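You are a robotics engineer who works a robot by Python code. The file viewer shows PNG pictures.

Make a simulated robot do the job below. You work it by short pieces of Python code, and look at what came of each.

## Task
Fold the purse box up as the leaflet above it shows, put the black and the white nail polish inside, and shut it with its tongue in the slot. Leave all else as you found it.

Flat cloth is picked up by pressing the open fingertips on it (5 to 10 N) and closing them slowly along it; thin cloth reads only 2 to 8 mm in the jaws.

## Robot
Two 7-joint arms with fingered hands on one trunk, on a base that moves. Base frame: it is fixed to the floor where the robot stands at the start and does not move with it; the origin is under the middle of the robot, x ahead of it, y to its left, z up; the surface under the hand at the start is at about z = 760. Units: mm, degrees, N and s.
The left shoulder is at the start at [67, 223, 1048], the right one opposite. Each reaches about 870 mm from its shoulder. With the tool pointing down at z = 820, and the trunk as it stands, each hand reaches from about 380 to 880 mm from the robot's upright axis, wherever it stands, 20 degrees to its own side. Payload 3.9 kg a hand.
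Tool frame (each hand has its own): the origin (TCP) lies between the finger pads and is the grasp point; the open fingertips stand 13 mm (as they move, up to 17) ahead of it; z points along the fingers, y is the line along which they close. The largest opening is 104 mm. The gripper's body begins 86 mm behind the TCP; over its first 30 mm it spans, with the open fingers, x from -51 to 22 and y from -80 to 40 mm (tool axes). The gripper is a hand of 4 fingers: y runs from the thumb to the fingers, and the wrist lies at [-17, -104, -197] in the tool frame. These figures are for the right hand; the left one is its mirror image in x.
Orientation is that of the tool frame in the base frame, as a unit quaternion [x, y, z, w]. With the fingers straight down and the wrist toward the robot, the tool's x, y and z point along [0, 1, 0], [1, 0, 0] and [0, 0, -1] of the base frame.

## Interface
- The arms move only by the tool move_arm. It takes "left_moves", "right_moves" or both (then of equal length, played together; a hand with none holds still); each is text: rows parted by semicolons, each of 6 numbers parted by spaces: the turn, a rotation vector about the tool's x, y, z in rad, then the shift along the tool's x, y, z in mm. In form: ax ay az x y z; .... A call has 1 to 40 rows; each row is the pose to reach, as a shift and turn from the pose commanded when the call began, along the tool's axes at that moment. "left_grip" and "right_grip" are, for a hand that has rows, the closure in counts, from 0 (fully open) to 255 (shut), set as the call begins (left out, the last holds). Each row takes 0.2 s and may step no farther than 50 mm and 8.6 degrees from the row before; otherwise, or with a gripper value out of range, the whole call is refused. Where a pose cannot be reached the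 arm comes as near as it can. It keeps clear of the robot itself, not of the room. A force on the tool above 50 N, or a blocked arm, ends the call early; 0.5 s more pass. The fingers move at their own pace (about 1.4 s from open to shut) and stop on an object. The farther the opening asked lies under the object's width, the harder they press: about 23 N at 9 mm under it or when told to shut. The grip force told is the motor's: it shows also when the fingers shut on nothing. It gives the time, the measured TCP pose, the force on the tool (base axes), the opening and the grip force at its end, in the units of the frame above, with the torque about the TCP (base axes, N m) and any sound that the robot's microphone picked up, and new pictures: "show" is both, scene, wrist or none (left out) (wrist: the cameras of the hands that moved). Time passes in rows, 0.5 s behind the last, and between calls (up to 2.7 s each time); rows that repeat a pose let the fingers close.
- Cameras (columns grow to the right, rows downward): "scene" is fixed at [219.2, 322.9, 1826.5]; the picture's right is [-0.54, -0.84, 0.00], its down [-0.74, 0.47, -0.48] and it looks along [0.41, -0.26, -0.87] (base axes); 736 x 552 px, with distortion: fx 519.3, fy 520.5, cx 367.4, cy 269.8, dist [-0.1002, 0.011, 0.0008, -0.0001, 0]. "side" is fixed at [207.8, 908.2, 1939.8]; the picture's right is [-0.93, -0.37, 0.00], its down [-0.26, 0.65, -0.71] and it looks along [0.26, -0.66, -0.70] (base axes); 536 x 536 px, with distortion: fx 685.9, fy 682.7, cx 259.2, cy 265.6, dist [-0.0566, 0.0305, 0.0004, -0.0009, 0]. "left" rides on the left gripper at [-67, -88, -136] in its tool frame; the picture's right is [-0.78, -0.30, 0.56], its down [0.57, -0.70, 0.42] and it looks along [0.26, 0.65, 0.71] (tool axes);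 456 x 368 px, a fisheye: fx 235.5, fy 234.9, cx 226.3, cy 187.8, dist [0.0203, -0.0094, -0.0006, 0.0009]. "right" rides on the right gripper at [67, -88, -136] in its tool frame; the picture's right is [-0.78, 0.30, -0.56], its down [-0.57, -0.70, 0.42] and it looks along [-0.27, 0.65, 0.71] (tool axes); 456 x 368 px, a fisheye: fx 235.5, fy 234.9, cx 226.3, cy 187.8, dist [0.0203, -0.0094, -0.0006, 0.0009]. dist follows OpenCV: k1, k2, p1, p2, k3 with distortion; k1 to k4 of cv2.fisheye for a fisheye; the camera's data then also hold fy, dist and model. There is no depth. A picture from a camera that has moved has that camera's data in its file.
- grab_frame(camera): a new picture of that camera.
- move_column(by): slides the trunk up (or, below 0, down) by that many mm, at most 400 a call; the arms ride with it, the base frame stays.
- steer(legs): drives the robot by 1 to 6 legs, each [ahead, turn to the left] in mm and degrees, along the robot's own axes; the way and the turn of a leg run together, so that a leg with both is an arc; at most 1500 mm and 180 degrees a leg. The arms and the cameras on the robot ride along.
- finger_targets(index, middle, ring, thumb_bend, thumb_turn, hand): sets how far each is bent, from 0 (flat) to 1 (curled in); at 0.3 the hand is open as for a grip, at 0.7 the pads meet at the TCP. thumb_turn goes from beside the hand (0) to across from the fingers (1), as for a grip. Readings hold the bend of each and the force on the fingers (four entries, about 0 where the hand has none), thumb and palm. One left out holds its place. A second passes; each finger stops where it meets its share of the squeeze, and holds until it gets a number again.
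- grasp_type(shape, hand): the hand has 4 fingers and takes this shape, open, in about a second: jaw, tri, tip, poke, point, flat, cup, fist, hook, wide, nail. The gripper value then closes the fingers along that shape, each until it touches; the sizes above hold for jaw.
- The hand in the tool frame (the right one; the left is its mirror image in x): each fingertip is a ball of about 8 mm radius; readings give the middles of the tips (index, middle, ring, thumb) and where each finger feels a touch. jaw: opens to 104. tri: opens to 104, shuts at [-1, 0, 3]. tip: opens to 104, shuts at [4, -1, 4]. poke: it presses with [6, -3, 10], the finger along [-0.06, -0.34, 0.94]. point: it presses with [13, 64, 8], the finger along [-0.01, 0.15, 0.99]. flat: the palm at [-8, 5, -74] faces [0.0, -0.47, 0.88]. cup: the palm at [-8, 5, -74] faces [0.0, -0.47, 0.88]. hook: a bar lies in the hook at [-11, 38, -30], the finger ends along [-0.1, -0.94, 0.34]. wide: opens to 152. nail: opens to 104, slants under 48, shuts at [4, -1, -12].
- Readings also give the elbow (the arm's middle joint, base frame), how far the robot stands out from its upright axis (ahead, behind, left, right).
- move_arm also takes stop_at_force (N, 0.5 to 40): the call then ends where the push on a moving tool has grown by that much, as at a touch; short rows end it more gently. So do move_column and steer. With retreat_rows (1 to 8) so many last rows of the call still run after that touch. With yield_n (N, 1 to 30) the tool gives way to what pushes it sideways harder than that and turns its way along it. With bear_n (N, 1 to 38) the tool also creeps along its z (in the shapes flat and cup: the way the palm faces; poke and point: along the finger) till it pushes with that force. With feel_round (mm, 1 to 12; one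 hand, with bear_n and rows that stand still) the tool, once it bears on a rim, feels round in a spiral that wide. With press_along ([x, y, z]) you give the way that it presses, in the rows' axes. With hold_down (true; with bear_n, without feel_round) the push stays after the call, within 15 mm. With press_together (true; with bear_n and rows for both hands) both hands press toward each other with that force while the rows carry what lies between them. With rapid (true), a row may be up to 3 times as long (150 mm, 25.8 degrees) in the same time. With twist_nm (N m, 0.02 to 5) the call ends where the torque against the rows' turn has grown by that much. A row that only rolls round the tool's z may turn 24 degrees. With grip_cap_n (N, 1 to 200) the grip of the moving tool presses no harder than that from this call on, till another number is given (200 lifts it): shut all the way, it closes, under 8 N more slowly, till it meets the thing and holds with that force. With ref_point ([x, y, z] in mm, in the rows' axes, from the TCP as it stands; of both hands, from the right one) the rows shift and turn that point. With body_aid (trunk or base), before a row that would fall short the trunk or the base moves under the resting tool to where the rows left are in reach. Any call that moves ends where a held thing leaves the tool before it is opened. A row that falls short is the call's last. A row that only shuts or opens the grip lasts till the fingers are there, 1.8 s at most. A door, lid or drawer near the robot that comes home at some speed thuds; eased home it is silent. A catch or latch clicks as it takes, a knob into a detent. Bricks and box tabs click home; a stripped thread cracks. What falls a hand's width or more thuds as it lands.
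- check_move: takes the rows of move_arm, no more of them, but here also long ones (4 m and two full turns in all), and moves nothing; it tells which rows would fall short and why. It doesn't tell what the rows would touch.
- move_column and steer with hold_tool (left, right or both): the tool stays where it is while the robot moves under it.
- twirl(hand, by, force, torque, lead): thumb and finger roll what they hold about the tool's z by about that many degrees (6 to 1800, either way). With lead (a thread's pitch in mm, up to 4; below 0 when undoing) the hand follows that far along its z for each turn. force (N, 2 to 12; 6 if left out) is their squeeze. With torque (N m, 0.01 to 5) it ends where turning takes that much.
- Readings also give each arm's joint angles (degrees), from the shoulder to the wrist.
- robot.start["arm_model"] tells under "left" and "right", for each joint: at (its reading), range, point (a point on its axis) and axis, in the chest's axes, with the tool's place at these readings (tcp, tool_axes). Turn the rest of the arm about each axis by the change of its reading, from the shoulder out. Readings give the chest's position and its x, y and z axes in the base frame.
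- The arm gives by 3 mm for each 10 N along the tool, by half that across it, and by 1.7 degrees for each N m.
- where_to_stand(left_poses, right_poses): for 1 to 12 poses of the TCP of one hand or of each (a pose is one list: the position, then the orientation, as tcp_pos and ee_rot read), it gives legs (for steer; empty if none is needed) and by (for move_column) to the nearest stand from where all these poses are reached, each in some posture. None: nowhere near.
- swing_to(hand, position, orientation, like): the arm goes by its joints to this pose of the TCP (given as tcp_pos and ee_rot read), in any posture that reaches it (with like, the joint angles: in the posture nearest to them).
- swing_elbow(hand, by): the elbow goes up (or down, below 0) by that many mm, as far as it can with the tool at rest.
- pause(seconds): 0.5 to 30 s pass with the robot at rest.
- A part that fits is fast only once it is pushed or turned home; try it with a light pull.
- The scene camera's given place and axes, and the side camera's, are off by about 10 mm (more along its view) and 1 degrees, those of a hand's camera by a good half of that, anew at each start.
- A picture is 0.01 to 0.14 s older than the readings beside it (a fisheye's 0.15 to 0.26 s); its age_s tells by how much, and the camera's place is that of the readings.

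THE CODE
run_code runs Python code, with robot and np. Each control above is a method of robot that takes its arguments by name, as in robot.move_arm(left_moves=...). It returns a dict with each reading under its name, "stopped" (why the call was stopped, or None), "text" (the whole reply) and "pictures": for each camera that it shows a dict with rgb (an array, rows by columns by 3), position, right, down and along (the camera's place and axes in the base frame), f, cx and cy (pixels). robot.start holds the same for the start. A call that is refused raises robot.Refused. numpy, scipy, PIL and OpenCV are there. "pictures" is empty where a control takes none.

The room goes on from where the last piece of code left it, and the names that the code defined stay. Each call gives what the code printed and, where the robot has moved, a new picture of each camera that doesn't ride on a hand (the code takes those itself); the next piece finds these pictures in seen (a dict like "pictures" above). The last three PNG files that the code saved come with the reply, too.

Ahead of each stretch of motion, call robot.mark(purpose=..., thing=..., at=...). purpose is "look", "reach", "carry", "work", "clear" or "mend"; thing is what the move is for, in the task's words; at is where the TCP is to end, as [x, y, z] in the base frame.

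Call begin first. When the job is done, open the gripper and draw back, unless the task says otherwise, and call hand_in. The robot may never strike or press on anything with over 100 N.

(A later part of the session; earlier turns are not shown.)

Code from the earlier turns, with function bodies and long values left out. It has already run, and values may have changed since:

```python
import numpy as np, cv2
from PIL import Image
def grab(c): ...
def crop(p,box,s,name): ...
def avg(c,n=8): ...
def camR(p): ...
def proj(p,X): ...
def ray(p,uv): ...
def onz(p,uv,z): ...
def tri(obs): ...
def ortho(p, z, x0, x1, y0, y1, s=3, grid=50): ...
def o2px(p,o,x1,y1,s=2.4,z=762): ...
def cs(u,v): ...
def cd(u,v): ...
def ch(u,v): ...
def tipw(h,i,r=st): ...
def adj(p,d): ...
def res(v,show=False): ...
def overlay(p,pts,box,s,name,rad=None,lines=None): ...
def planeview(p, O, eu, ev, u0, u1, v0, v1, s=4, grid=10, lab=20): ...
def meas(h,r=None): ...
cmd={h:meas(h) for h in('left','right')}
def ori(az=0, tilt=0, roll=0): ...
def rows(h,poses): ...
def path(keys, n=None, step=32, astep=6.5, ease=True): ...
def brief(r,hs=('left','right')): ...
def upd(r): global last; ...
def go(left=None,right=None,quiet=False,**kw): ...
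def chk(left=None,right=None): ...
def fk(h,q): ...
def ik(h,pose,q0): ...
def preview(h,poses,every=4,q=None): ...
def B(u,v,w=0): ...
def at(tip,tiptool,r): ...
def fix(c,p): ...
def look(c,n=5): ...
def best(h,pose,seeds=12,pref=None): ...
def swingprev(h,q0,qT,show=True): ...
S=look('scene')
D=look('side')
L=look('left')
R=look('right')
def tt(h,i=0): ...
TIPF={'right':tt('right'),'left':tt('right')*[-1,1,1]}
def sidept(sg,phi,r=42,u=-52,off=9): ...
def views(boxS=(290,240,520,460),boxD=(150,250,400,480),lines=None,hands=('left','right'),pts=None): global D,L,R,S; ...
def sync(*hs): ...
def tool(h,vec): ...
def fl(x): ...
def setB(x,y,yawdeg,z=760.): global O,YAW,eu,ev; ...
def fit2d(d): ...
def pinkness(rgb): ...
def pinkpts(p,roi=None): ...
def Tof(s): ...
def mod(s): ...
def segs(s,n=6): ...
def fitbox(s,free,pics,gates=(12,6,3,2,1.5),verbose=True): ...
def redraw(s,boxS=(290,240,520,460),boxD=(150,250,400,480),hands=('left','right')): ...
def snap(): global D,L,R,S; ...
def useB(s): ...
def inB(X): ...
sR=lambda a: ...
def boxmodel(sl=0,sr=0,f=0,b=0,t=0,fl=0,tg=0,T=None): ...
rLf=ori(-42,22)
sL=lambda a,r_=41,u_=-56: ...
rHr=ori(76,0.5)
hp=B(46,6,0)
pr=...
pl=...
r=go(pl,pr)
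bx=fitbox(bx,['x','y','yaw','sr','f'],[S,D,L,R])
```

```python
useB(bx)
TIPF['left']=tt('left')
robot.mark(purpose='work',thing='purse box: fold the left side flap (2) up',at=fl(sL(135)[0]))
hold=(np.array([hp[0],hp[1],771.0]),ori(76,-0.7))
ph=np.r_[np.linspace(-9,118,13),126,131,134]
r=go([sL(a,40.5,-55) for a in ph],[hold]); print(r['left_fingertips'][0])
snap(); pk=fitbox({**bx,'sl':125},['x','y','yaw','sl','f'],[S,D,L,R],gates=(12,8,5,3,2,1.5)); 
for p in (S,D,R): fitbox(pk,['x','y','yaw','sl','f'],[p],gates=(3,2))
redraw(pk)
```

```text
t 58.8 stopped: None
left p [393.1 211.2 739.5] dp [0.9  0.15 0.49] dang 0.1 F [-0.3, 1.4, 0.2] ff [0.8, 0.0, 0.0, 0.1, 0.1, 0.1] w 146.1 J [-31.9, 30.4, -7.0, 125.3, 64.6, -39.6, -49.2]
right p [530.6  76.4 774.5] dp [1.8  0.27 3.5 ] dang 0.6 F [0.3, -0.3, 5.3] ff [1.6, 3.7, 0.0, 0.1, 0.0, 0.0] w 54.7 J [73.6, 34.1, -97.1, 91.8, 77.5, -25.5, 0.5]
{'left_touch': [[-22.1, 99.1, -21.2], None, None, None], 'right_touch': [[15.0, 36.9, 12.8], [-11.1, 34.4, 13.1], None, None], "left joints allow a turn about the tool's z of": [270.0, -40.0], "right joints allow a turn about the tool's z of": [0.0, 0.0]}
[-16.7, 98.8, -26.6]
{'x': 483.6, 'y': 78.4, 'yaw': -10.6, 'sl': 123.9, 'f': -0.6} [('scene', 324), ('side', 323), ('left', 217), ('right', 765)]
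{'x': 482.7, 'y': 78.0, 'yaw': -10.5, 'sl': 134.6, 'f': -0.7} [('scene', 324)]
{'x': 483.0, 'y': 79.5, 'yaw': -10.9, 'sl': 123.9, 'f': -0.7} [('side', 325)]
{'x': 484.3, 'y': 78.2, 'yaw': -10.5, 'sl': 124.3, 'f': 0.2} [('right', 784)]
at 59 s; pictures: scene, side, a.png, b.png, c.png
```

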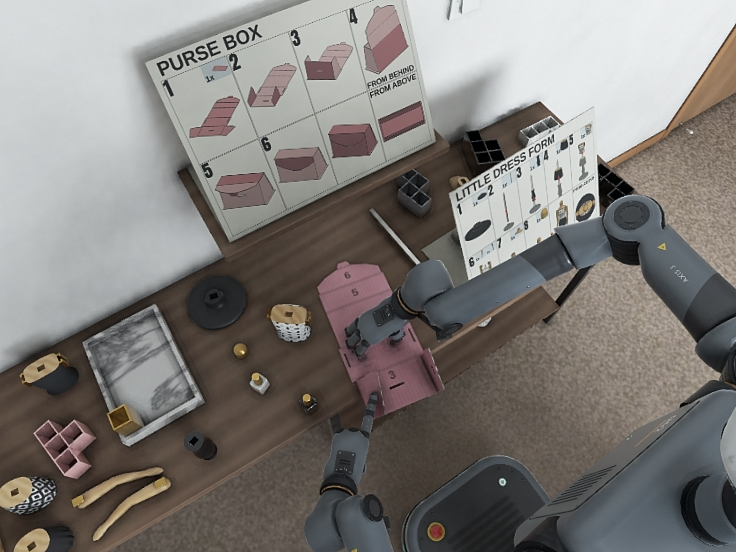

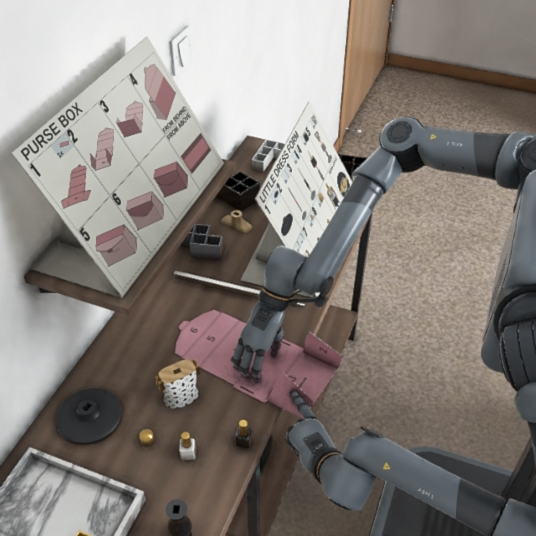

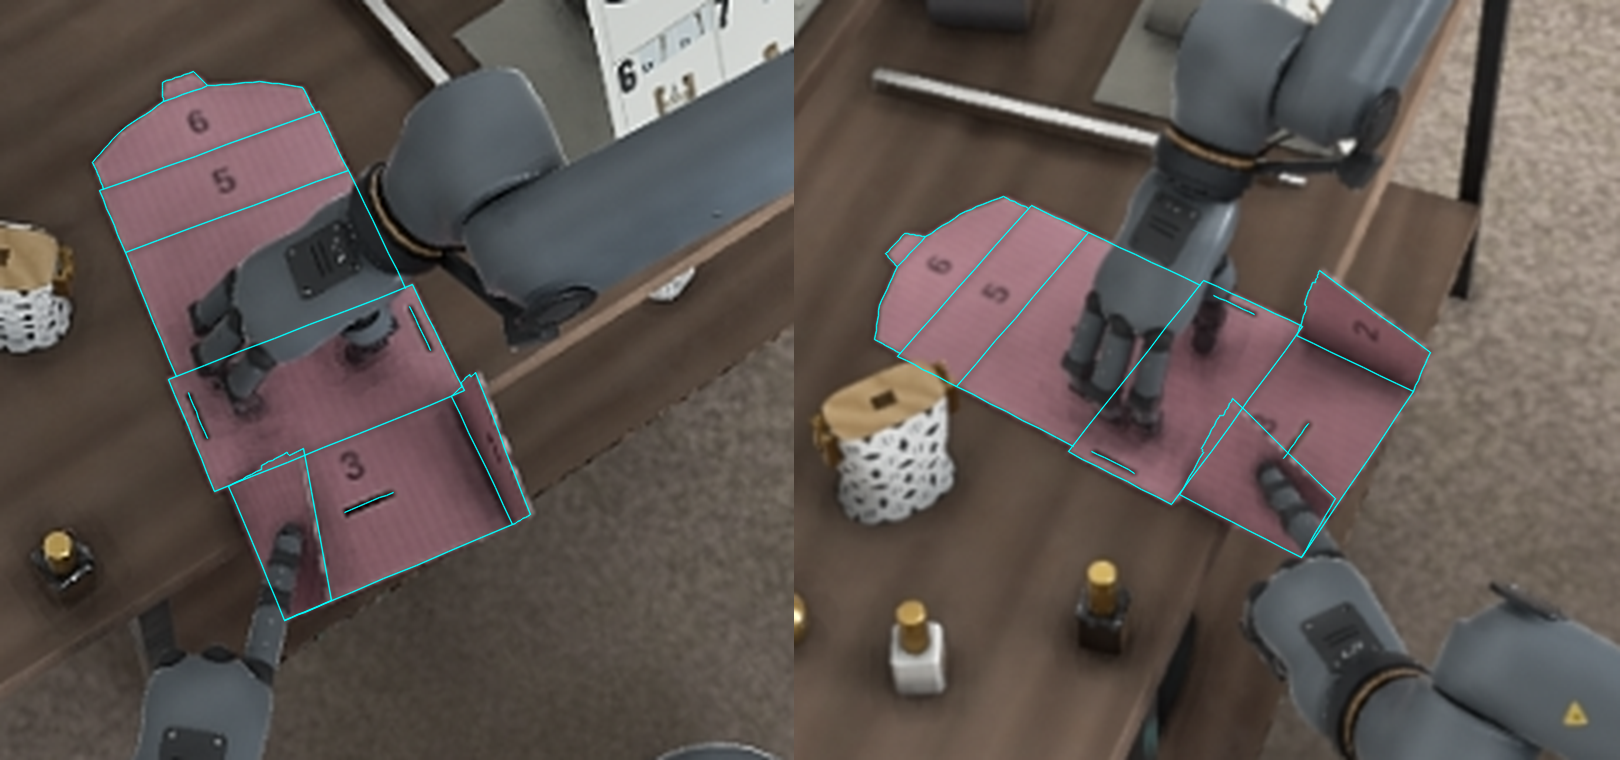

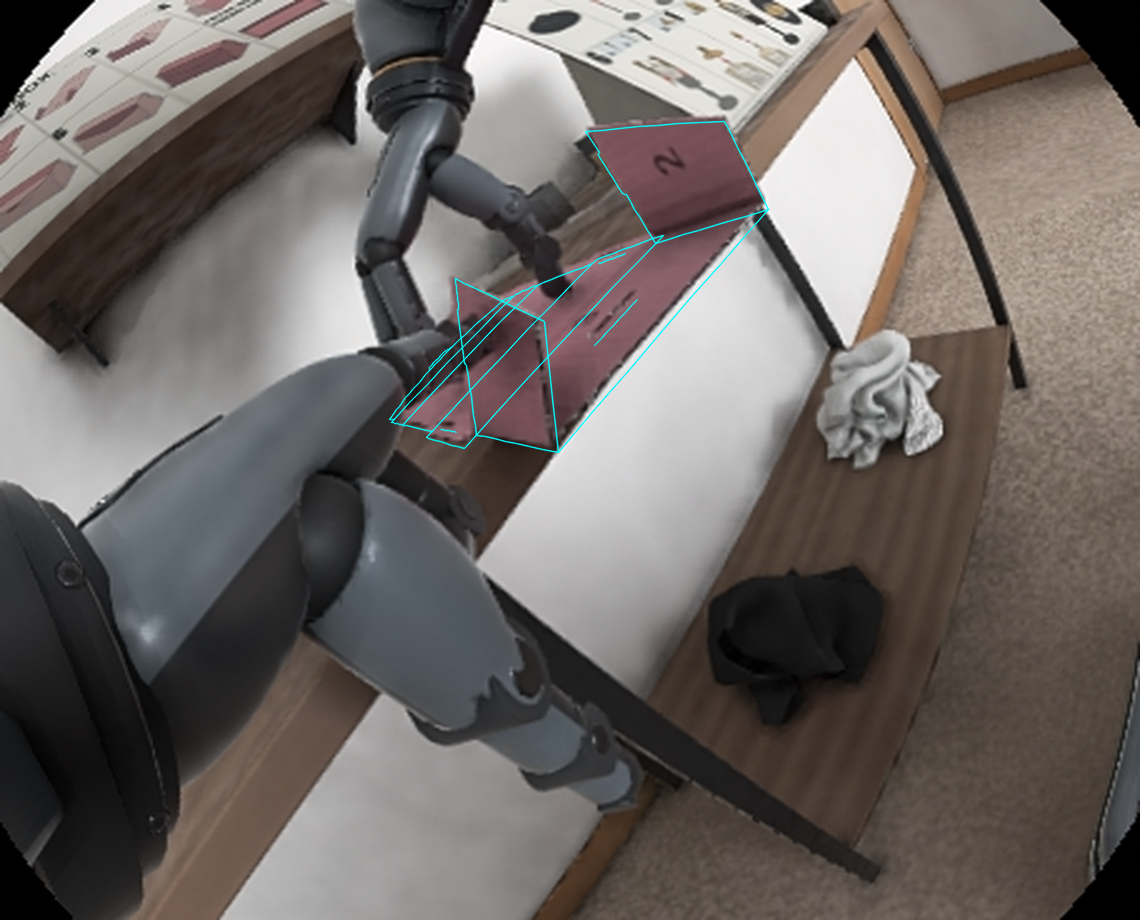

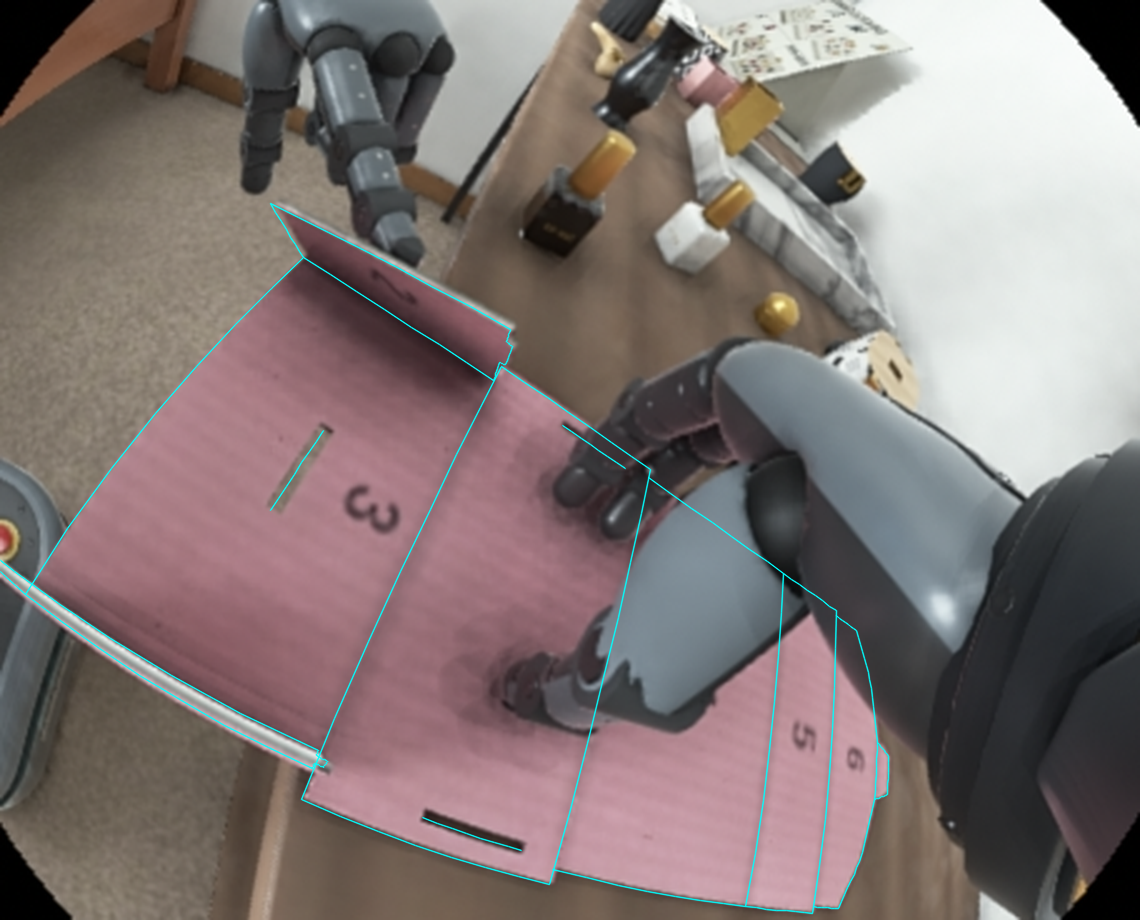

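```python
r=go([sL(a,40.5,-55) for a in (139,142.5,144)]); print(r['left_fingertips'][0])
snap(); pk=fitbox({**pk,'sl':134},['x','y','yaw','sl','f'],[S,D,L,R],gates=(6,4,3,2,1.5)); fitbox(pk,['x','y','yaw','sl','f'],[R],gates=(3,2))
overlay(R,[],(80,50,260,200),6,'a.png',8,mod(pk));
```

```text
t 59.9 stopped: None
left p [390.6 205.2 735.5] dp [-0.36  0.41  0.3 ] dang 0.1 F [0.2, 1.0, -0.3] ff [0.6, 0.0, 0.0, 0.0, 0.0, 0.1] w 148.3 J [-31.9, 29.7, -8.0, 125.0, 63.4, -39.1, -49.2]
{'left_touch': [[-21.5, 99.6, -23.6], None, None, None], 'right_touch': [None, [-11.4, 35.0, 13.1], None, None], "left joints allow a turn about the tool's z of": [270.0, -40.0]}
[-16.9, 100.1, -28.7]
{'x': 483.5, 'y': 78.7, 'yaw': -10.5, 'sl': 131.3, 'f': -1.4} [('scene', 328), ('side', 325), ('left', 256), ('right', 710)]
{'x': 484.4, 'y': 78.5, 'yaw': -10.4, 'sl': 131.8, 'f': -0.1} [('right', 741)]
at 60 s; pictures: scene, side, a.png
```

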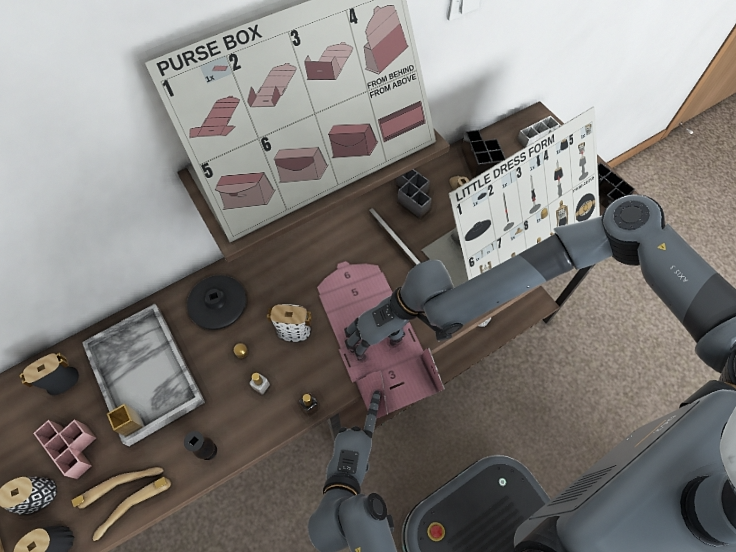

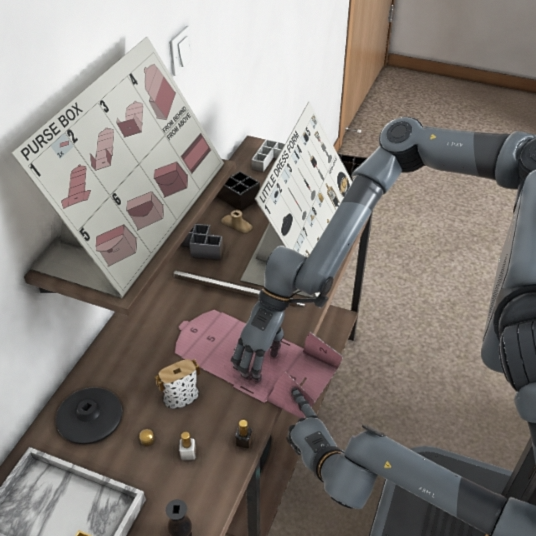

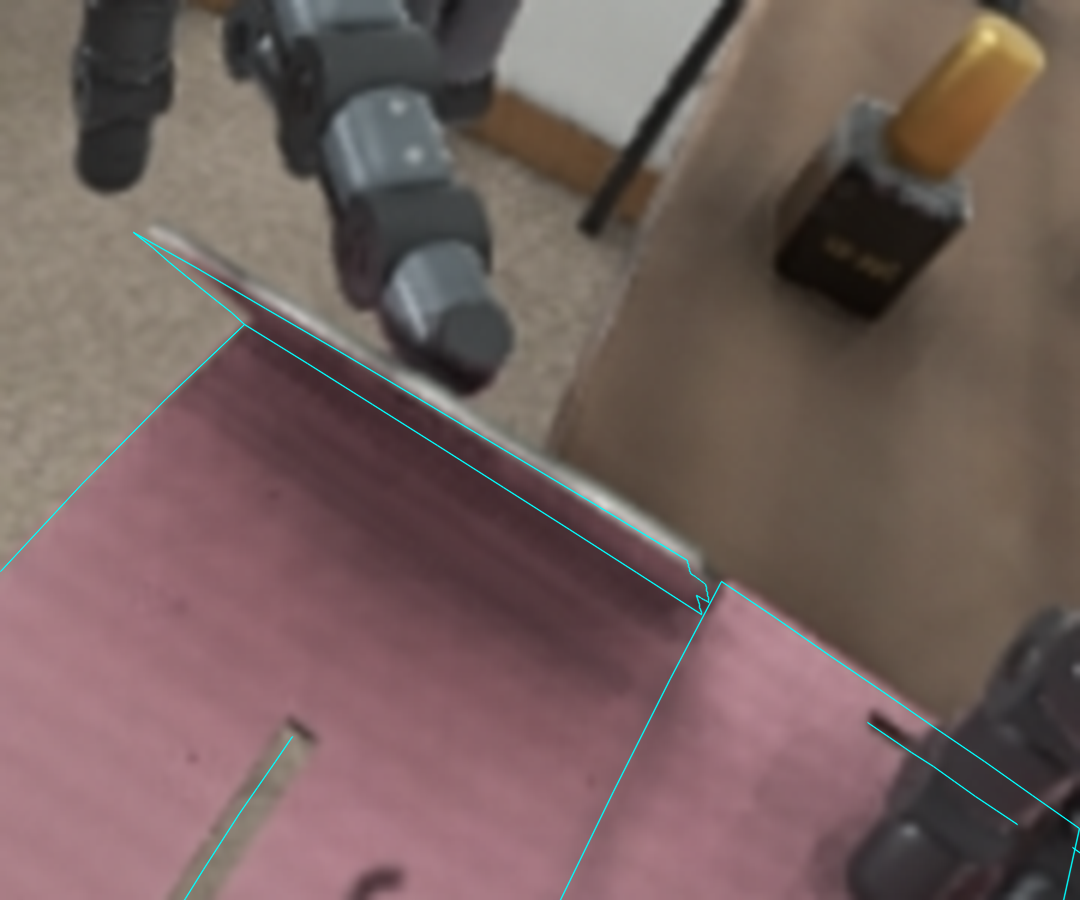

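```python
r=go([sL(a,40.5,-55) for a in (146.5,148,148,148,140,128,114,100,88,76)])
snap(); bx=fitbox({**pk,'sl':90},['x','y','yaw','sl','f','sr'],[S,D,L,R],gates=(8,5,3,2,1.5))
for p in (S,D,L,R): fitbox(bx,['x','y','yaw','sl','sr','f'],[p],gates=(3,2))
redraw(bx)
```

```text
t 62.4 stopped: None
left p [399.7 251.9 735.9] dp [-0.52  0.37 -0.82] dang 0.3 F [-0.3, -1.0, -0.2] ff [0.1, 0.0, 0.1, 0.0, 0.1, 0.0] w 146.0 J [-30.6, 34.4, -2.0, 121.5, 75.0, -40.8, -54.6]
{'right_touch': [[15.1, 38.0, 12.6], [-12.3, 33.7, 12.4], None, None], "left joints allow a turn about the tool's z of": [270.0, -50.0]}
{'x': 482.5, 'y': 78.2, 'yaw': -10.7, 'sl': 94.8, 'f': -0.5, 'sr': 88.4} [('scene', 333), ('side', 316), ('left', 230), ('right', 732)]
{'x': 483.0, 'y': 79.0, 'yaw': -10.8, 'sl': 91.7, 'sr': 87.6, 'f': -1.1} [('scene', 333)]
{'x': 483.0, 'y': 79.3, 'yaw': -10.8, 'sl': 93.8, 'sr': 88.1, 'f': -1.3} [('side', 318)]
{'x': 485.3, 'y': 77.5, 'yaw': -11.0, 'sl': 97.3, 'sr': 89.8, 'f': -1.7} [('left', 231)]
{'x': 482.2, 'y': 78.1, 'yaw': -10.8, 'sl': 94.7, 'sr': 88.5, 'f': -0.6} [('right', 737)]
at 62 s; pictures: scene, side, a.png, b.png, c.png
```

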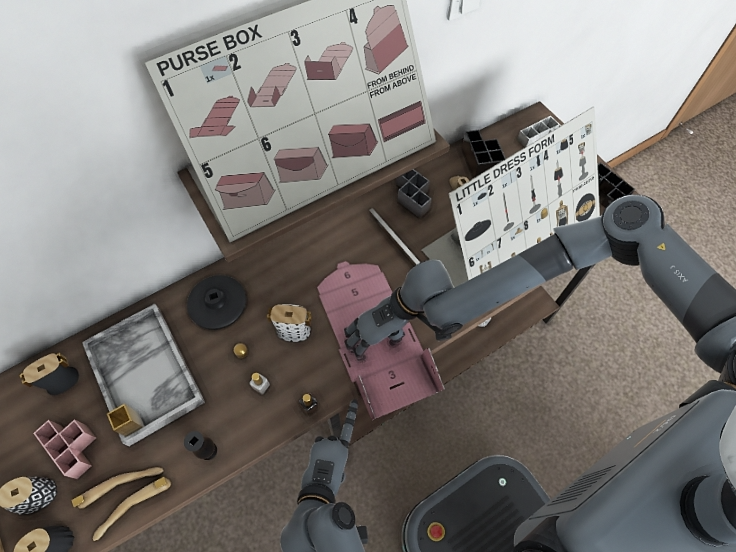

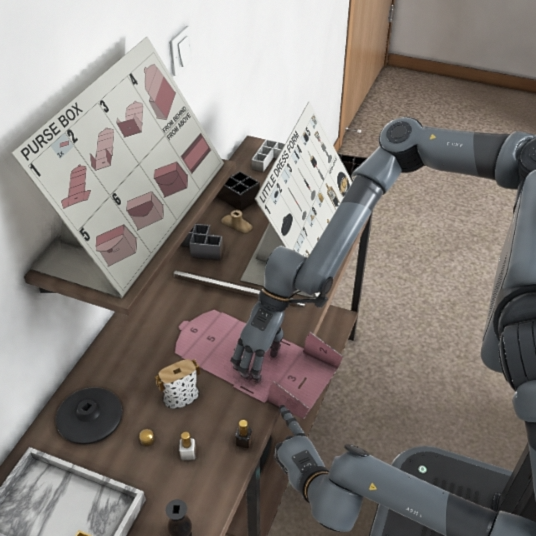

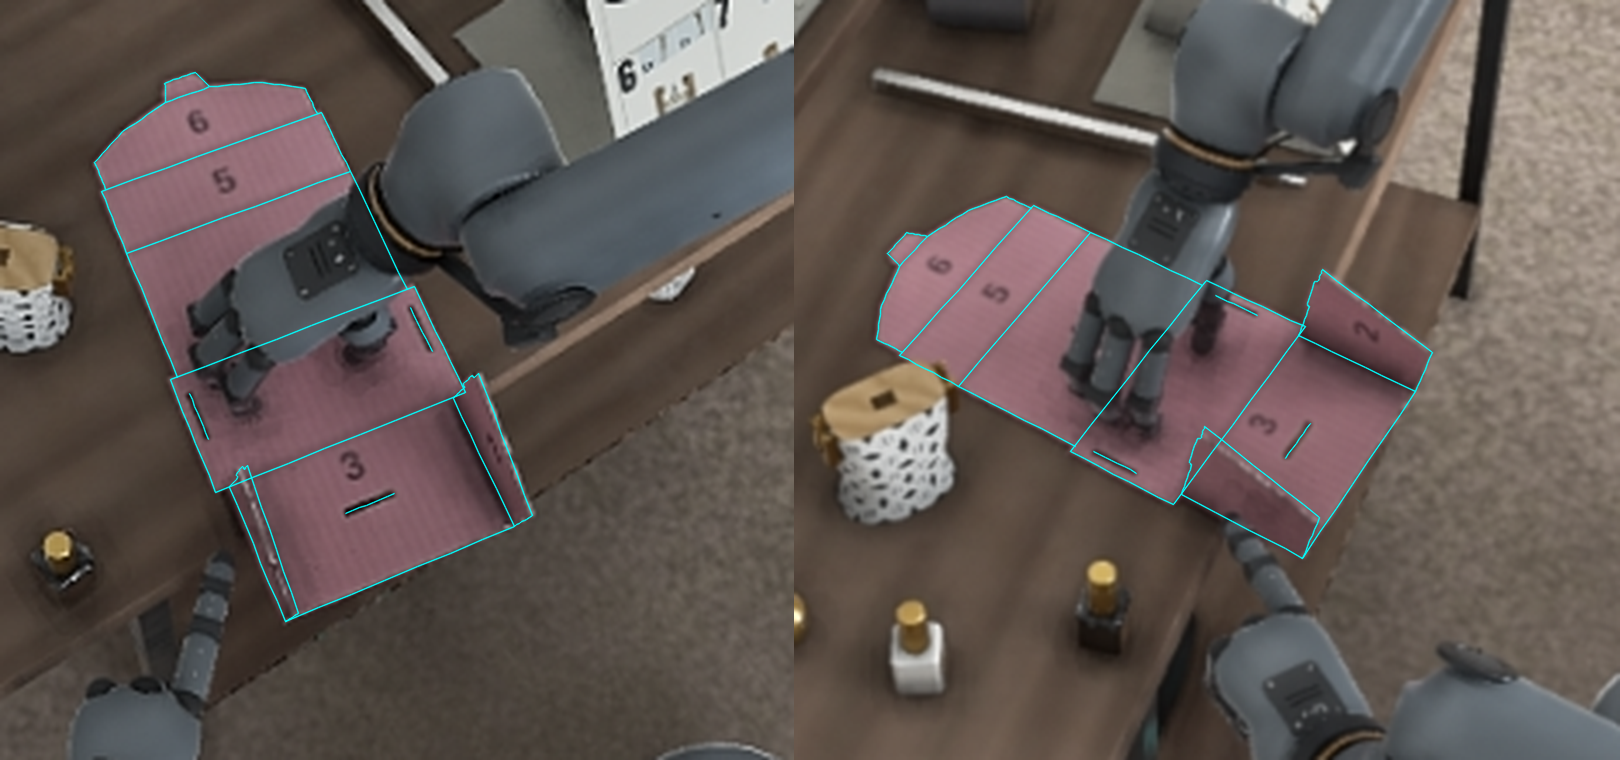

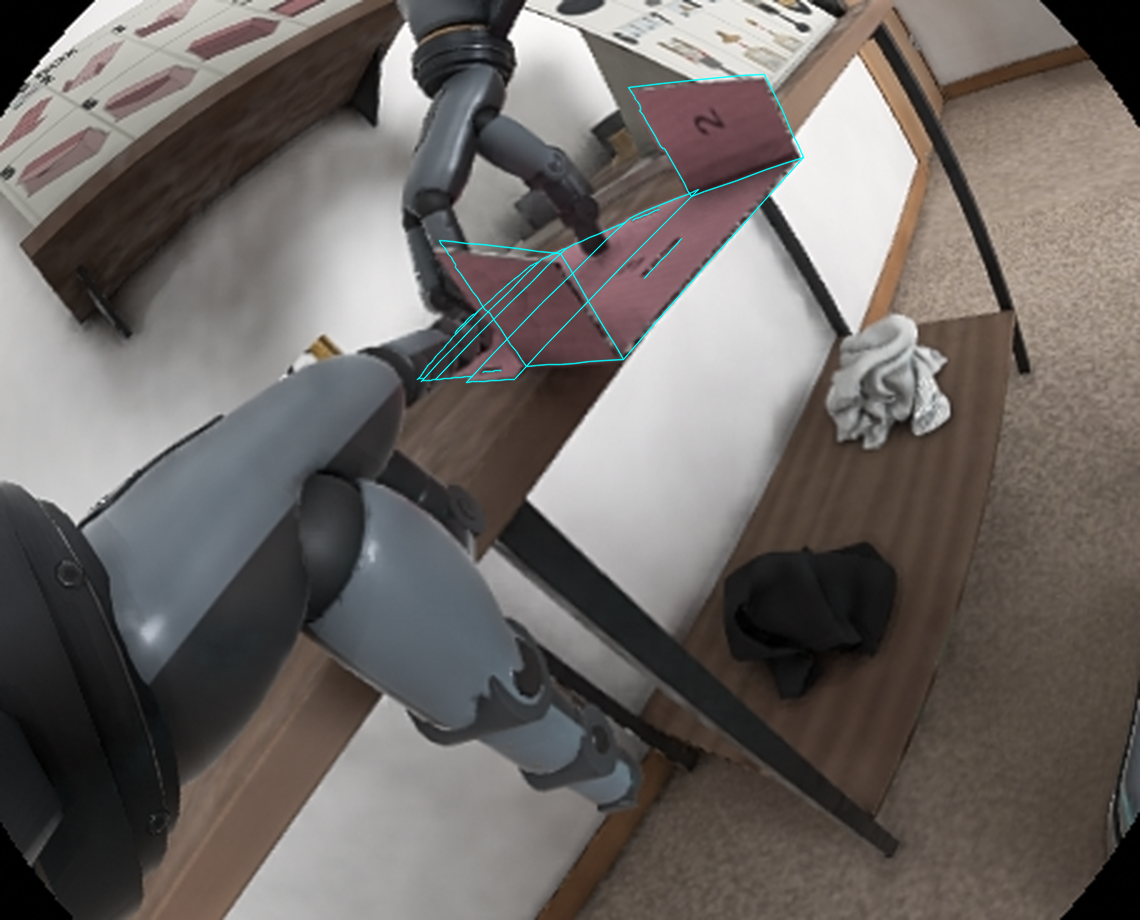

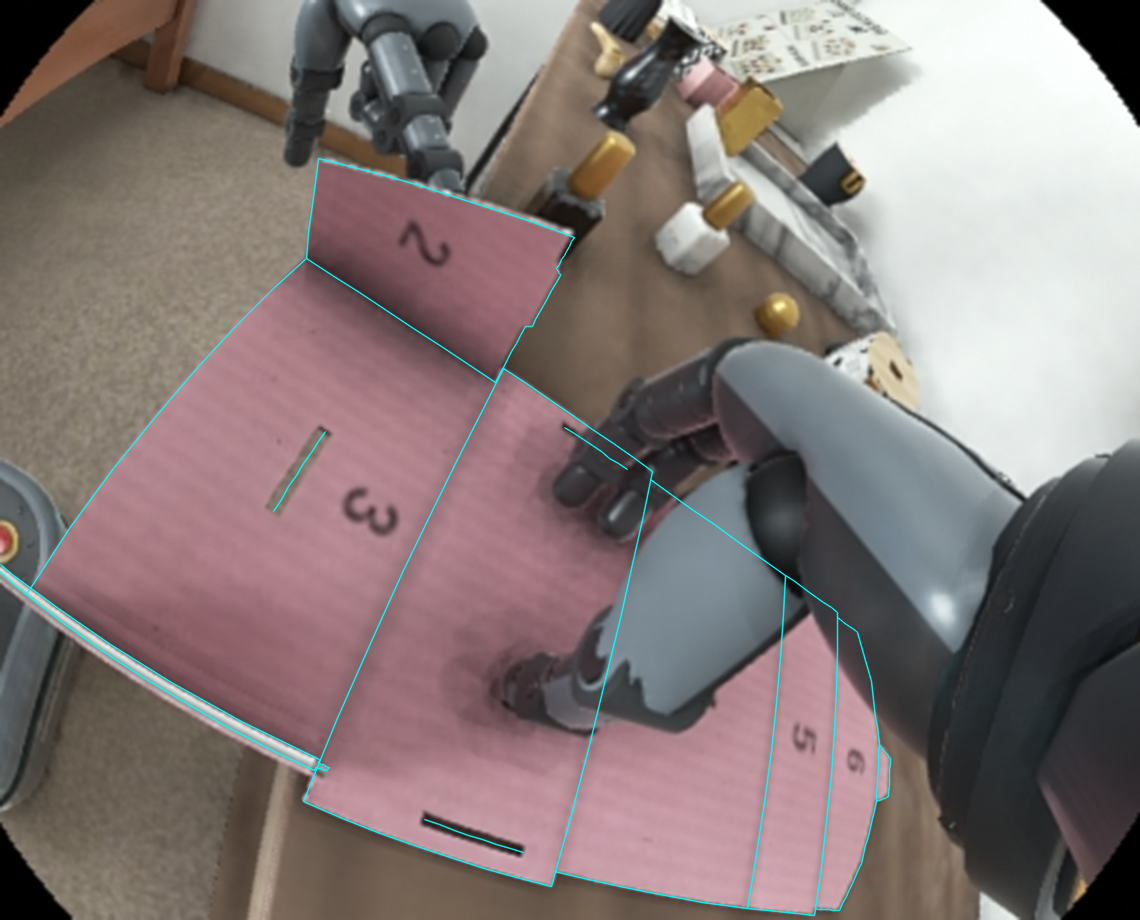

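```python
bx['sl']=93.5; bx['sr']=88.7; useB(bx)
rF=ori(-28,20)
def frontpt(phi,a=62,v_=18,off=13.3):
    c,s=np.cos(np.radians(phi)),np.sin(np.radians(phi)); return B(0.5-a*c-off*s,v_,a*s-off*c-0.5)
sF=lambda phi,**k:at(frontpt(phi,**k),TIPF['left'],rF)
pl=path([cmd['left'],at(B(-105,108,22),TIPF['left'],ori(-40,22)),at(B(-124,80,-14),TIPF['left'],ori(-35,21)),at(B(-100,40,-27),TIPF['left'],ori(-30,20)),sF(-12)],step=26)
pl2=[sF(a) for a in np.r_[np.linspace(-4,84,12),89,92]]
chk(pl+pl2); preview('left',pl+pl2)
for a in pl: print(np.round(inB(a[0]+a[1].apply(TIPF['left']))),end='')
```

```text
every row is in reach
left fingertips at the last pose, as now bent (base frame): [[477.0, 97.0, 826.0], [394.0, 173.0, 817.0], [399.0, 192.0, 821.0], [364.0, 180.0, 745.0]]
0 [-33.  34.  -1. 122.  77. -40. -57.] err 0.0 elb [-67. 377. 977.] wr [272. 384. 879.]
4 [-44.  27.  -4. 124.  73. -33. -64.] err 0.0 elb [-123.  335.  992.] wr [193. 354. 837.]
8 [-41.   6. -13. 121.  41. -34. -51.] err 0.0 elb [-109.  228.  952.] wr [218. 260. 827.]
12 [-43.   3. -14. 125.  36. -37. -48.] err 0.0 elb [-111.  214.  953.] wr [222. 253. 853.]
16 [-42.   1. -14. 130.  32. -42. -44.] err 0.0 elb [-109.  204.  952.] wr [232. 252. 886.]
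20 [-38.  -1. -14. 131.  27. -47. -40.] err 0.0 elb [-88. 196. 940.] wr [257. 247. 910.]
23 [-35.  -2. -14. 130.  25. -49. -39.] err 0.0 elb [-72. 194. 931.] wr [274. 244. 915.]
[-67. 104.  34.][-82. 108.  31.][-99. 109.  25.][-116.  102.   11.][-125.   83.  -12.][-114.   60.  -23.][-99.  39. -27.][-84.  28. -27.][-69.  21. -27.][-57.  18. -26.]
at 62 s; pictures: scene, side
```

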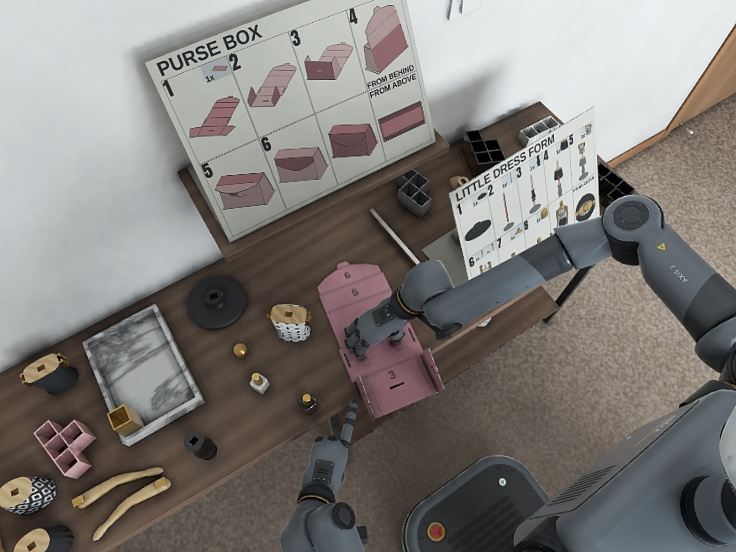

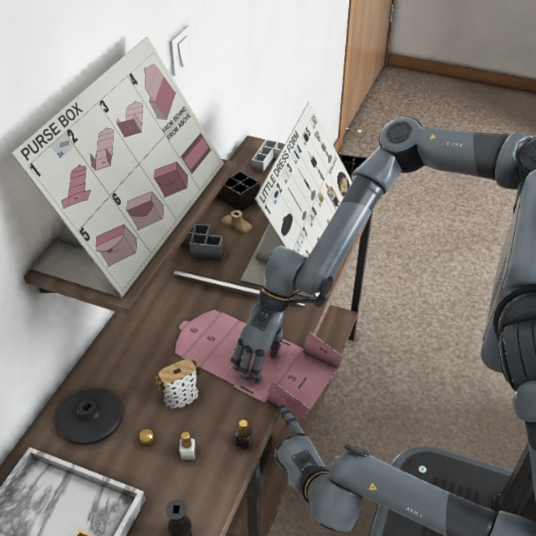

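```python
robot.mark(purpose='reach',thing='purse box: under the front panel (3)',at=fl(pl[-1][0]))
r=go(pl,quiet=True); print(r['stopped'],r['left_tcp_pos'],cmd['left'][0])
robot.mark(purpose='work',thing='purse box: fold the front (3) up, tabs into the slots',at=fl(sF(102)[0]))
r=go(pl2); print(r['left_fingertips'][0], r['right_finger forces'])
snap(); bx=fitbox({**bx,'f':88},['x','y','yaw','f'],[S,D,L,R],gates=(12,8,5,3,2,1.5)); bx=fitbox(bx,['x','y','yaw','sl','f','sr'],[S,D,L,R],gates=(3,2,1.5))
redraw(bx,(310,290,460,430),(200,300,350,440))
```

```text
None [366.9, 158.6, 679.5] [365.88 159.86 678.03]
t 68.1 stopped: None
left p [409.5 149.9 767.6] dp [-2.31 -1.25  1.24] dang 0.4 F [-1.5, 0.5, -0.1] ff [1.1, 0.1, 0.0, 0.0, 0.1, 0.1] w 144.7 J [-32.9, 14.3, -19.5, 129.8, 21.5, -39.7, -20.8]
{'left_touch': [[-13.6, 106.2, -26.8], None, None, None], 'right_touch': [[14.5, 37.3, 13.0], None, None, None], "left joints allow a turn about the tool's z of": [290.0, -10.0]}
[-17.8, 96.8, -25.8] [5.9, 0.0, 0.1, 0.1, 0.0, 0.0]
{'x': 484.6, 'y': 76.6, 'yaw': -9.6, 'f': 85.4} [('scene', 224), ('side', 252), ('left', 284), ('right', 663)]
{'x': 484.4, 'y': 76.6, 'yaw': -9.6, 'sl': 96.7, 'f': 85.8, 'sr': 88.7} [('scene', 222), ('side', 251), ('left', 286), ('right', 661)]
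at 68 s; pictures: scene, side, a.png, b.png, c.png
```

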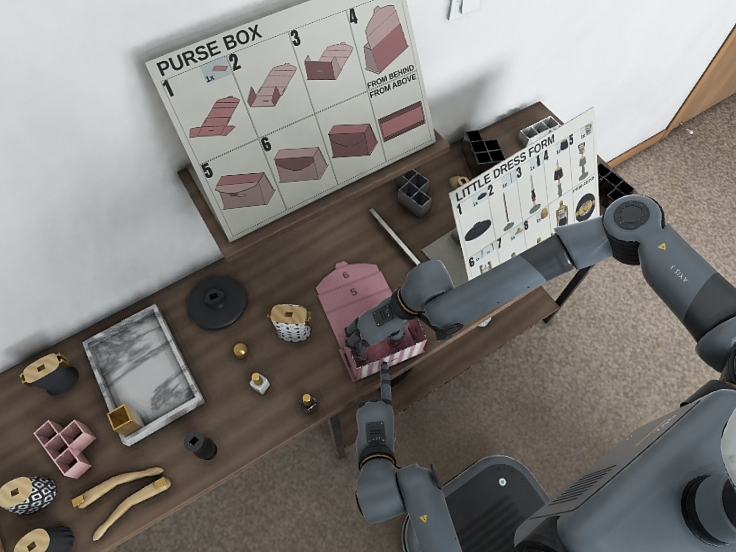

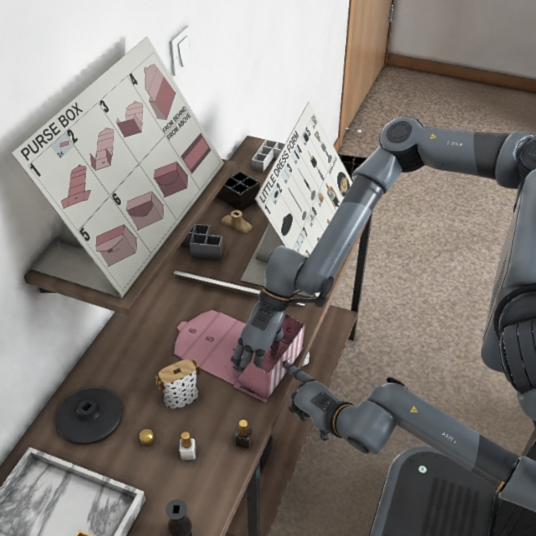

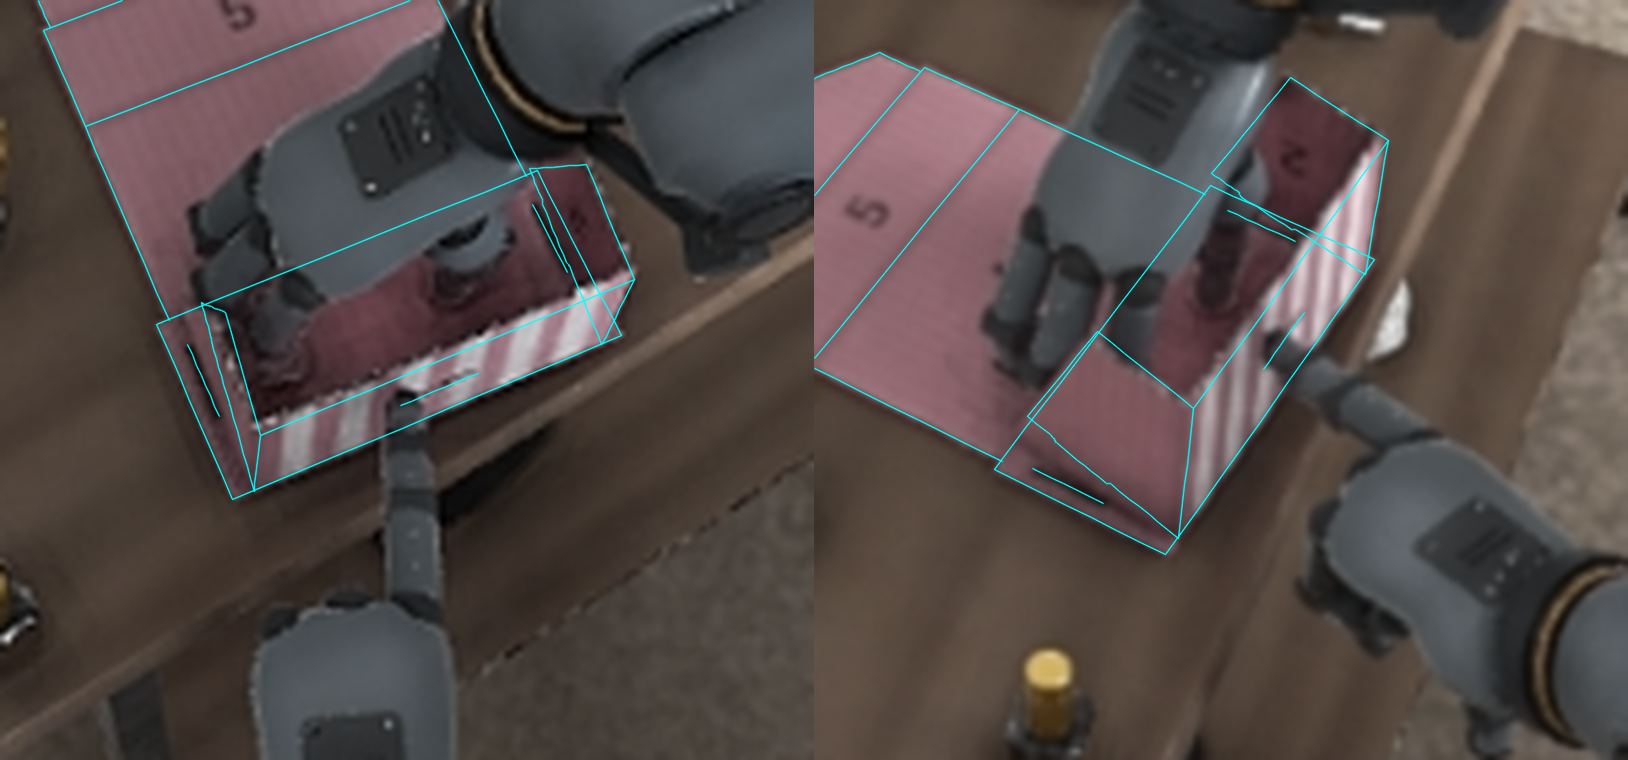

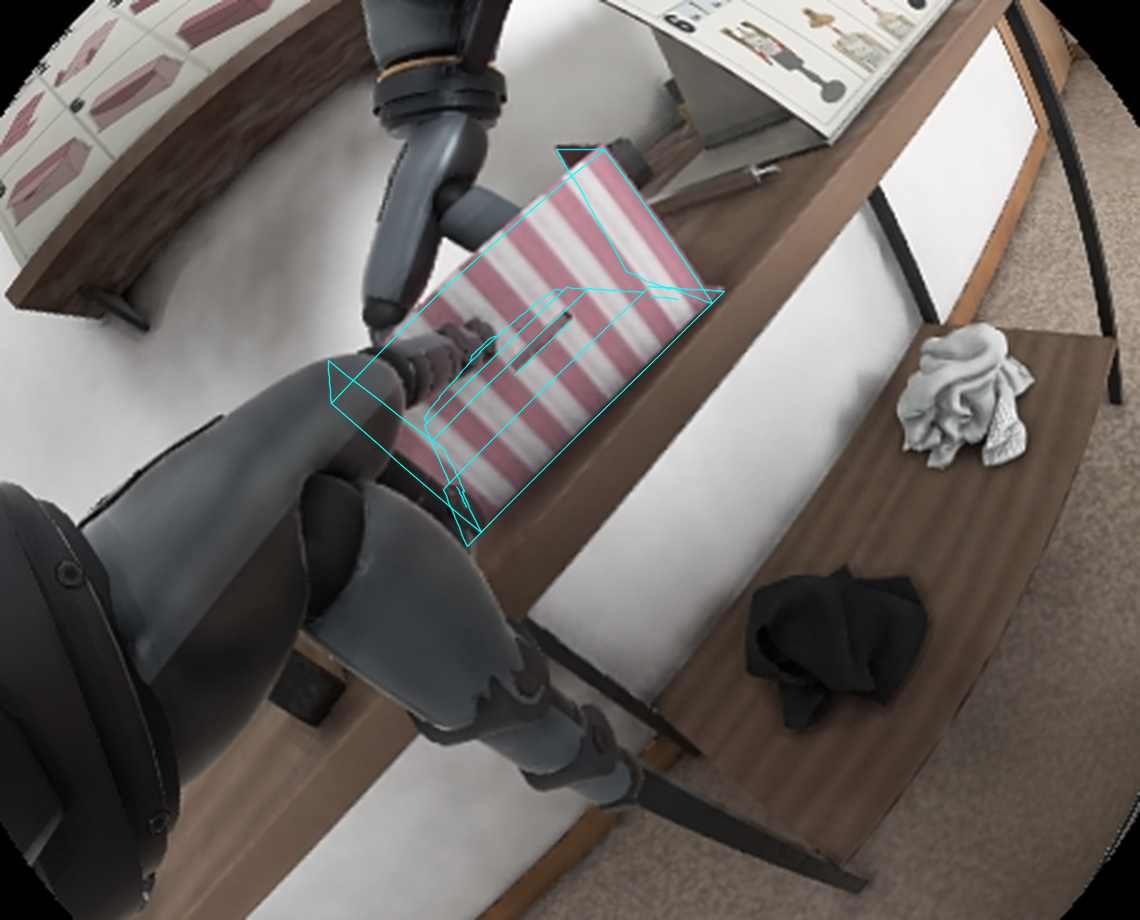

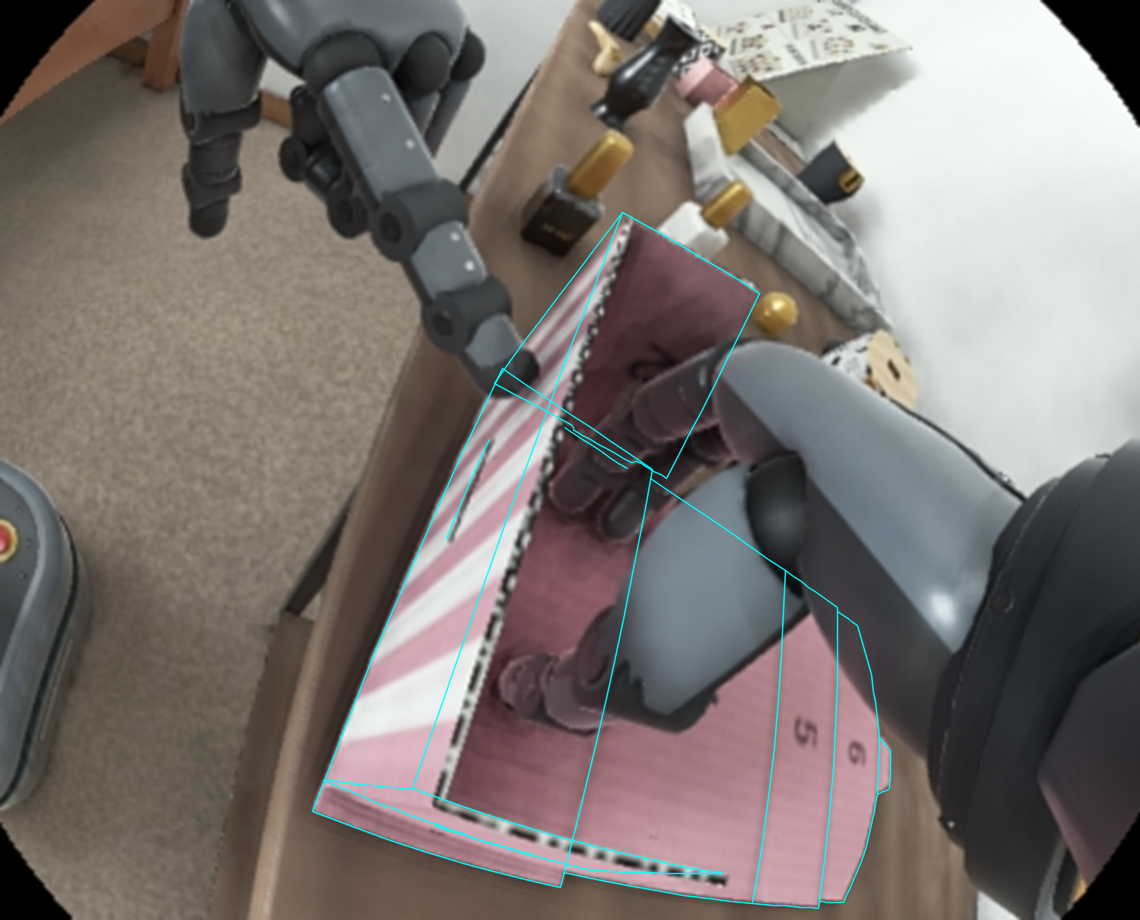

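```python
D=look('side',12); S=look('scene',12)
t_={**bx,'f':90,'sl':94}
a=overlay(D,[],(225,350,290,410),12,None); b=overlay(D,[],(225,350,290,410),12,None,8,mod(t_)); Image.fromarray(np.hstack([a,b])).save('a.png')
a=overlay(S,[],(330,330,385,390),13,None); b=overlay(S,[],(330,330,385,390),13,None,8,mod(t_)); Image.fromarray(np.hstack([a,b])).save('b.png')
a=overlay(R,[],(110,280,310,368),7,None); b=overlay(R,[],(110,280,310,368),7,None,8,mod(t_)); Image.fromarray(np.vstack([a,b])).save('c.png')
```

```text
at 68 s; pictures: a.png, b.png, c.png
```

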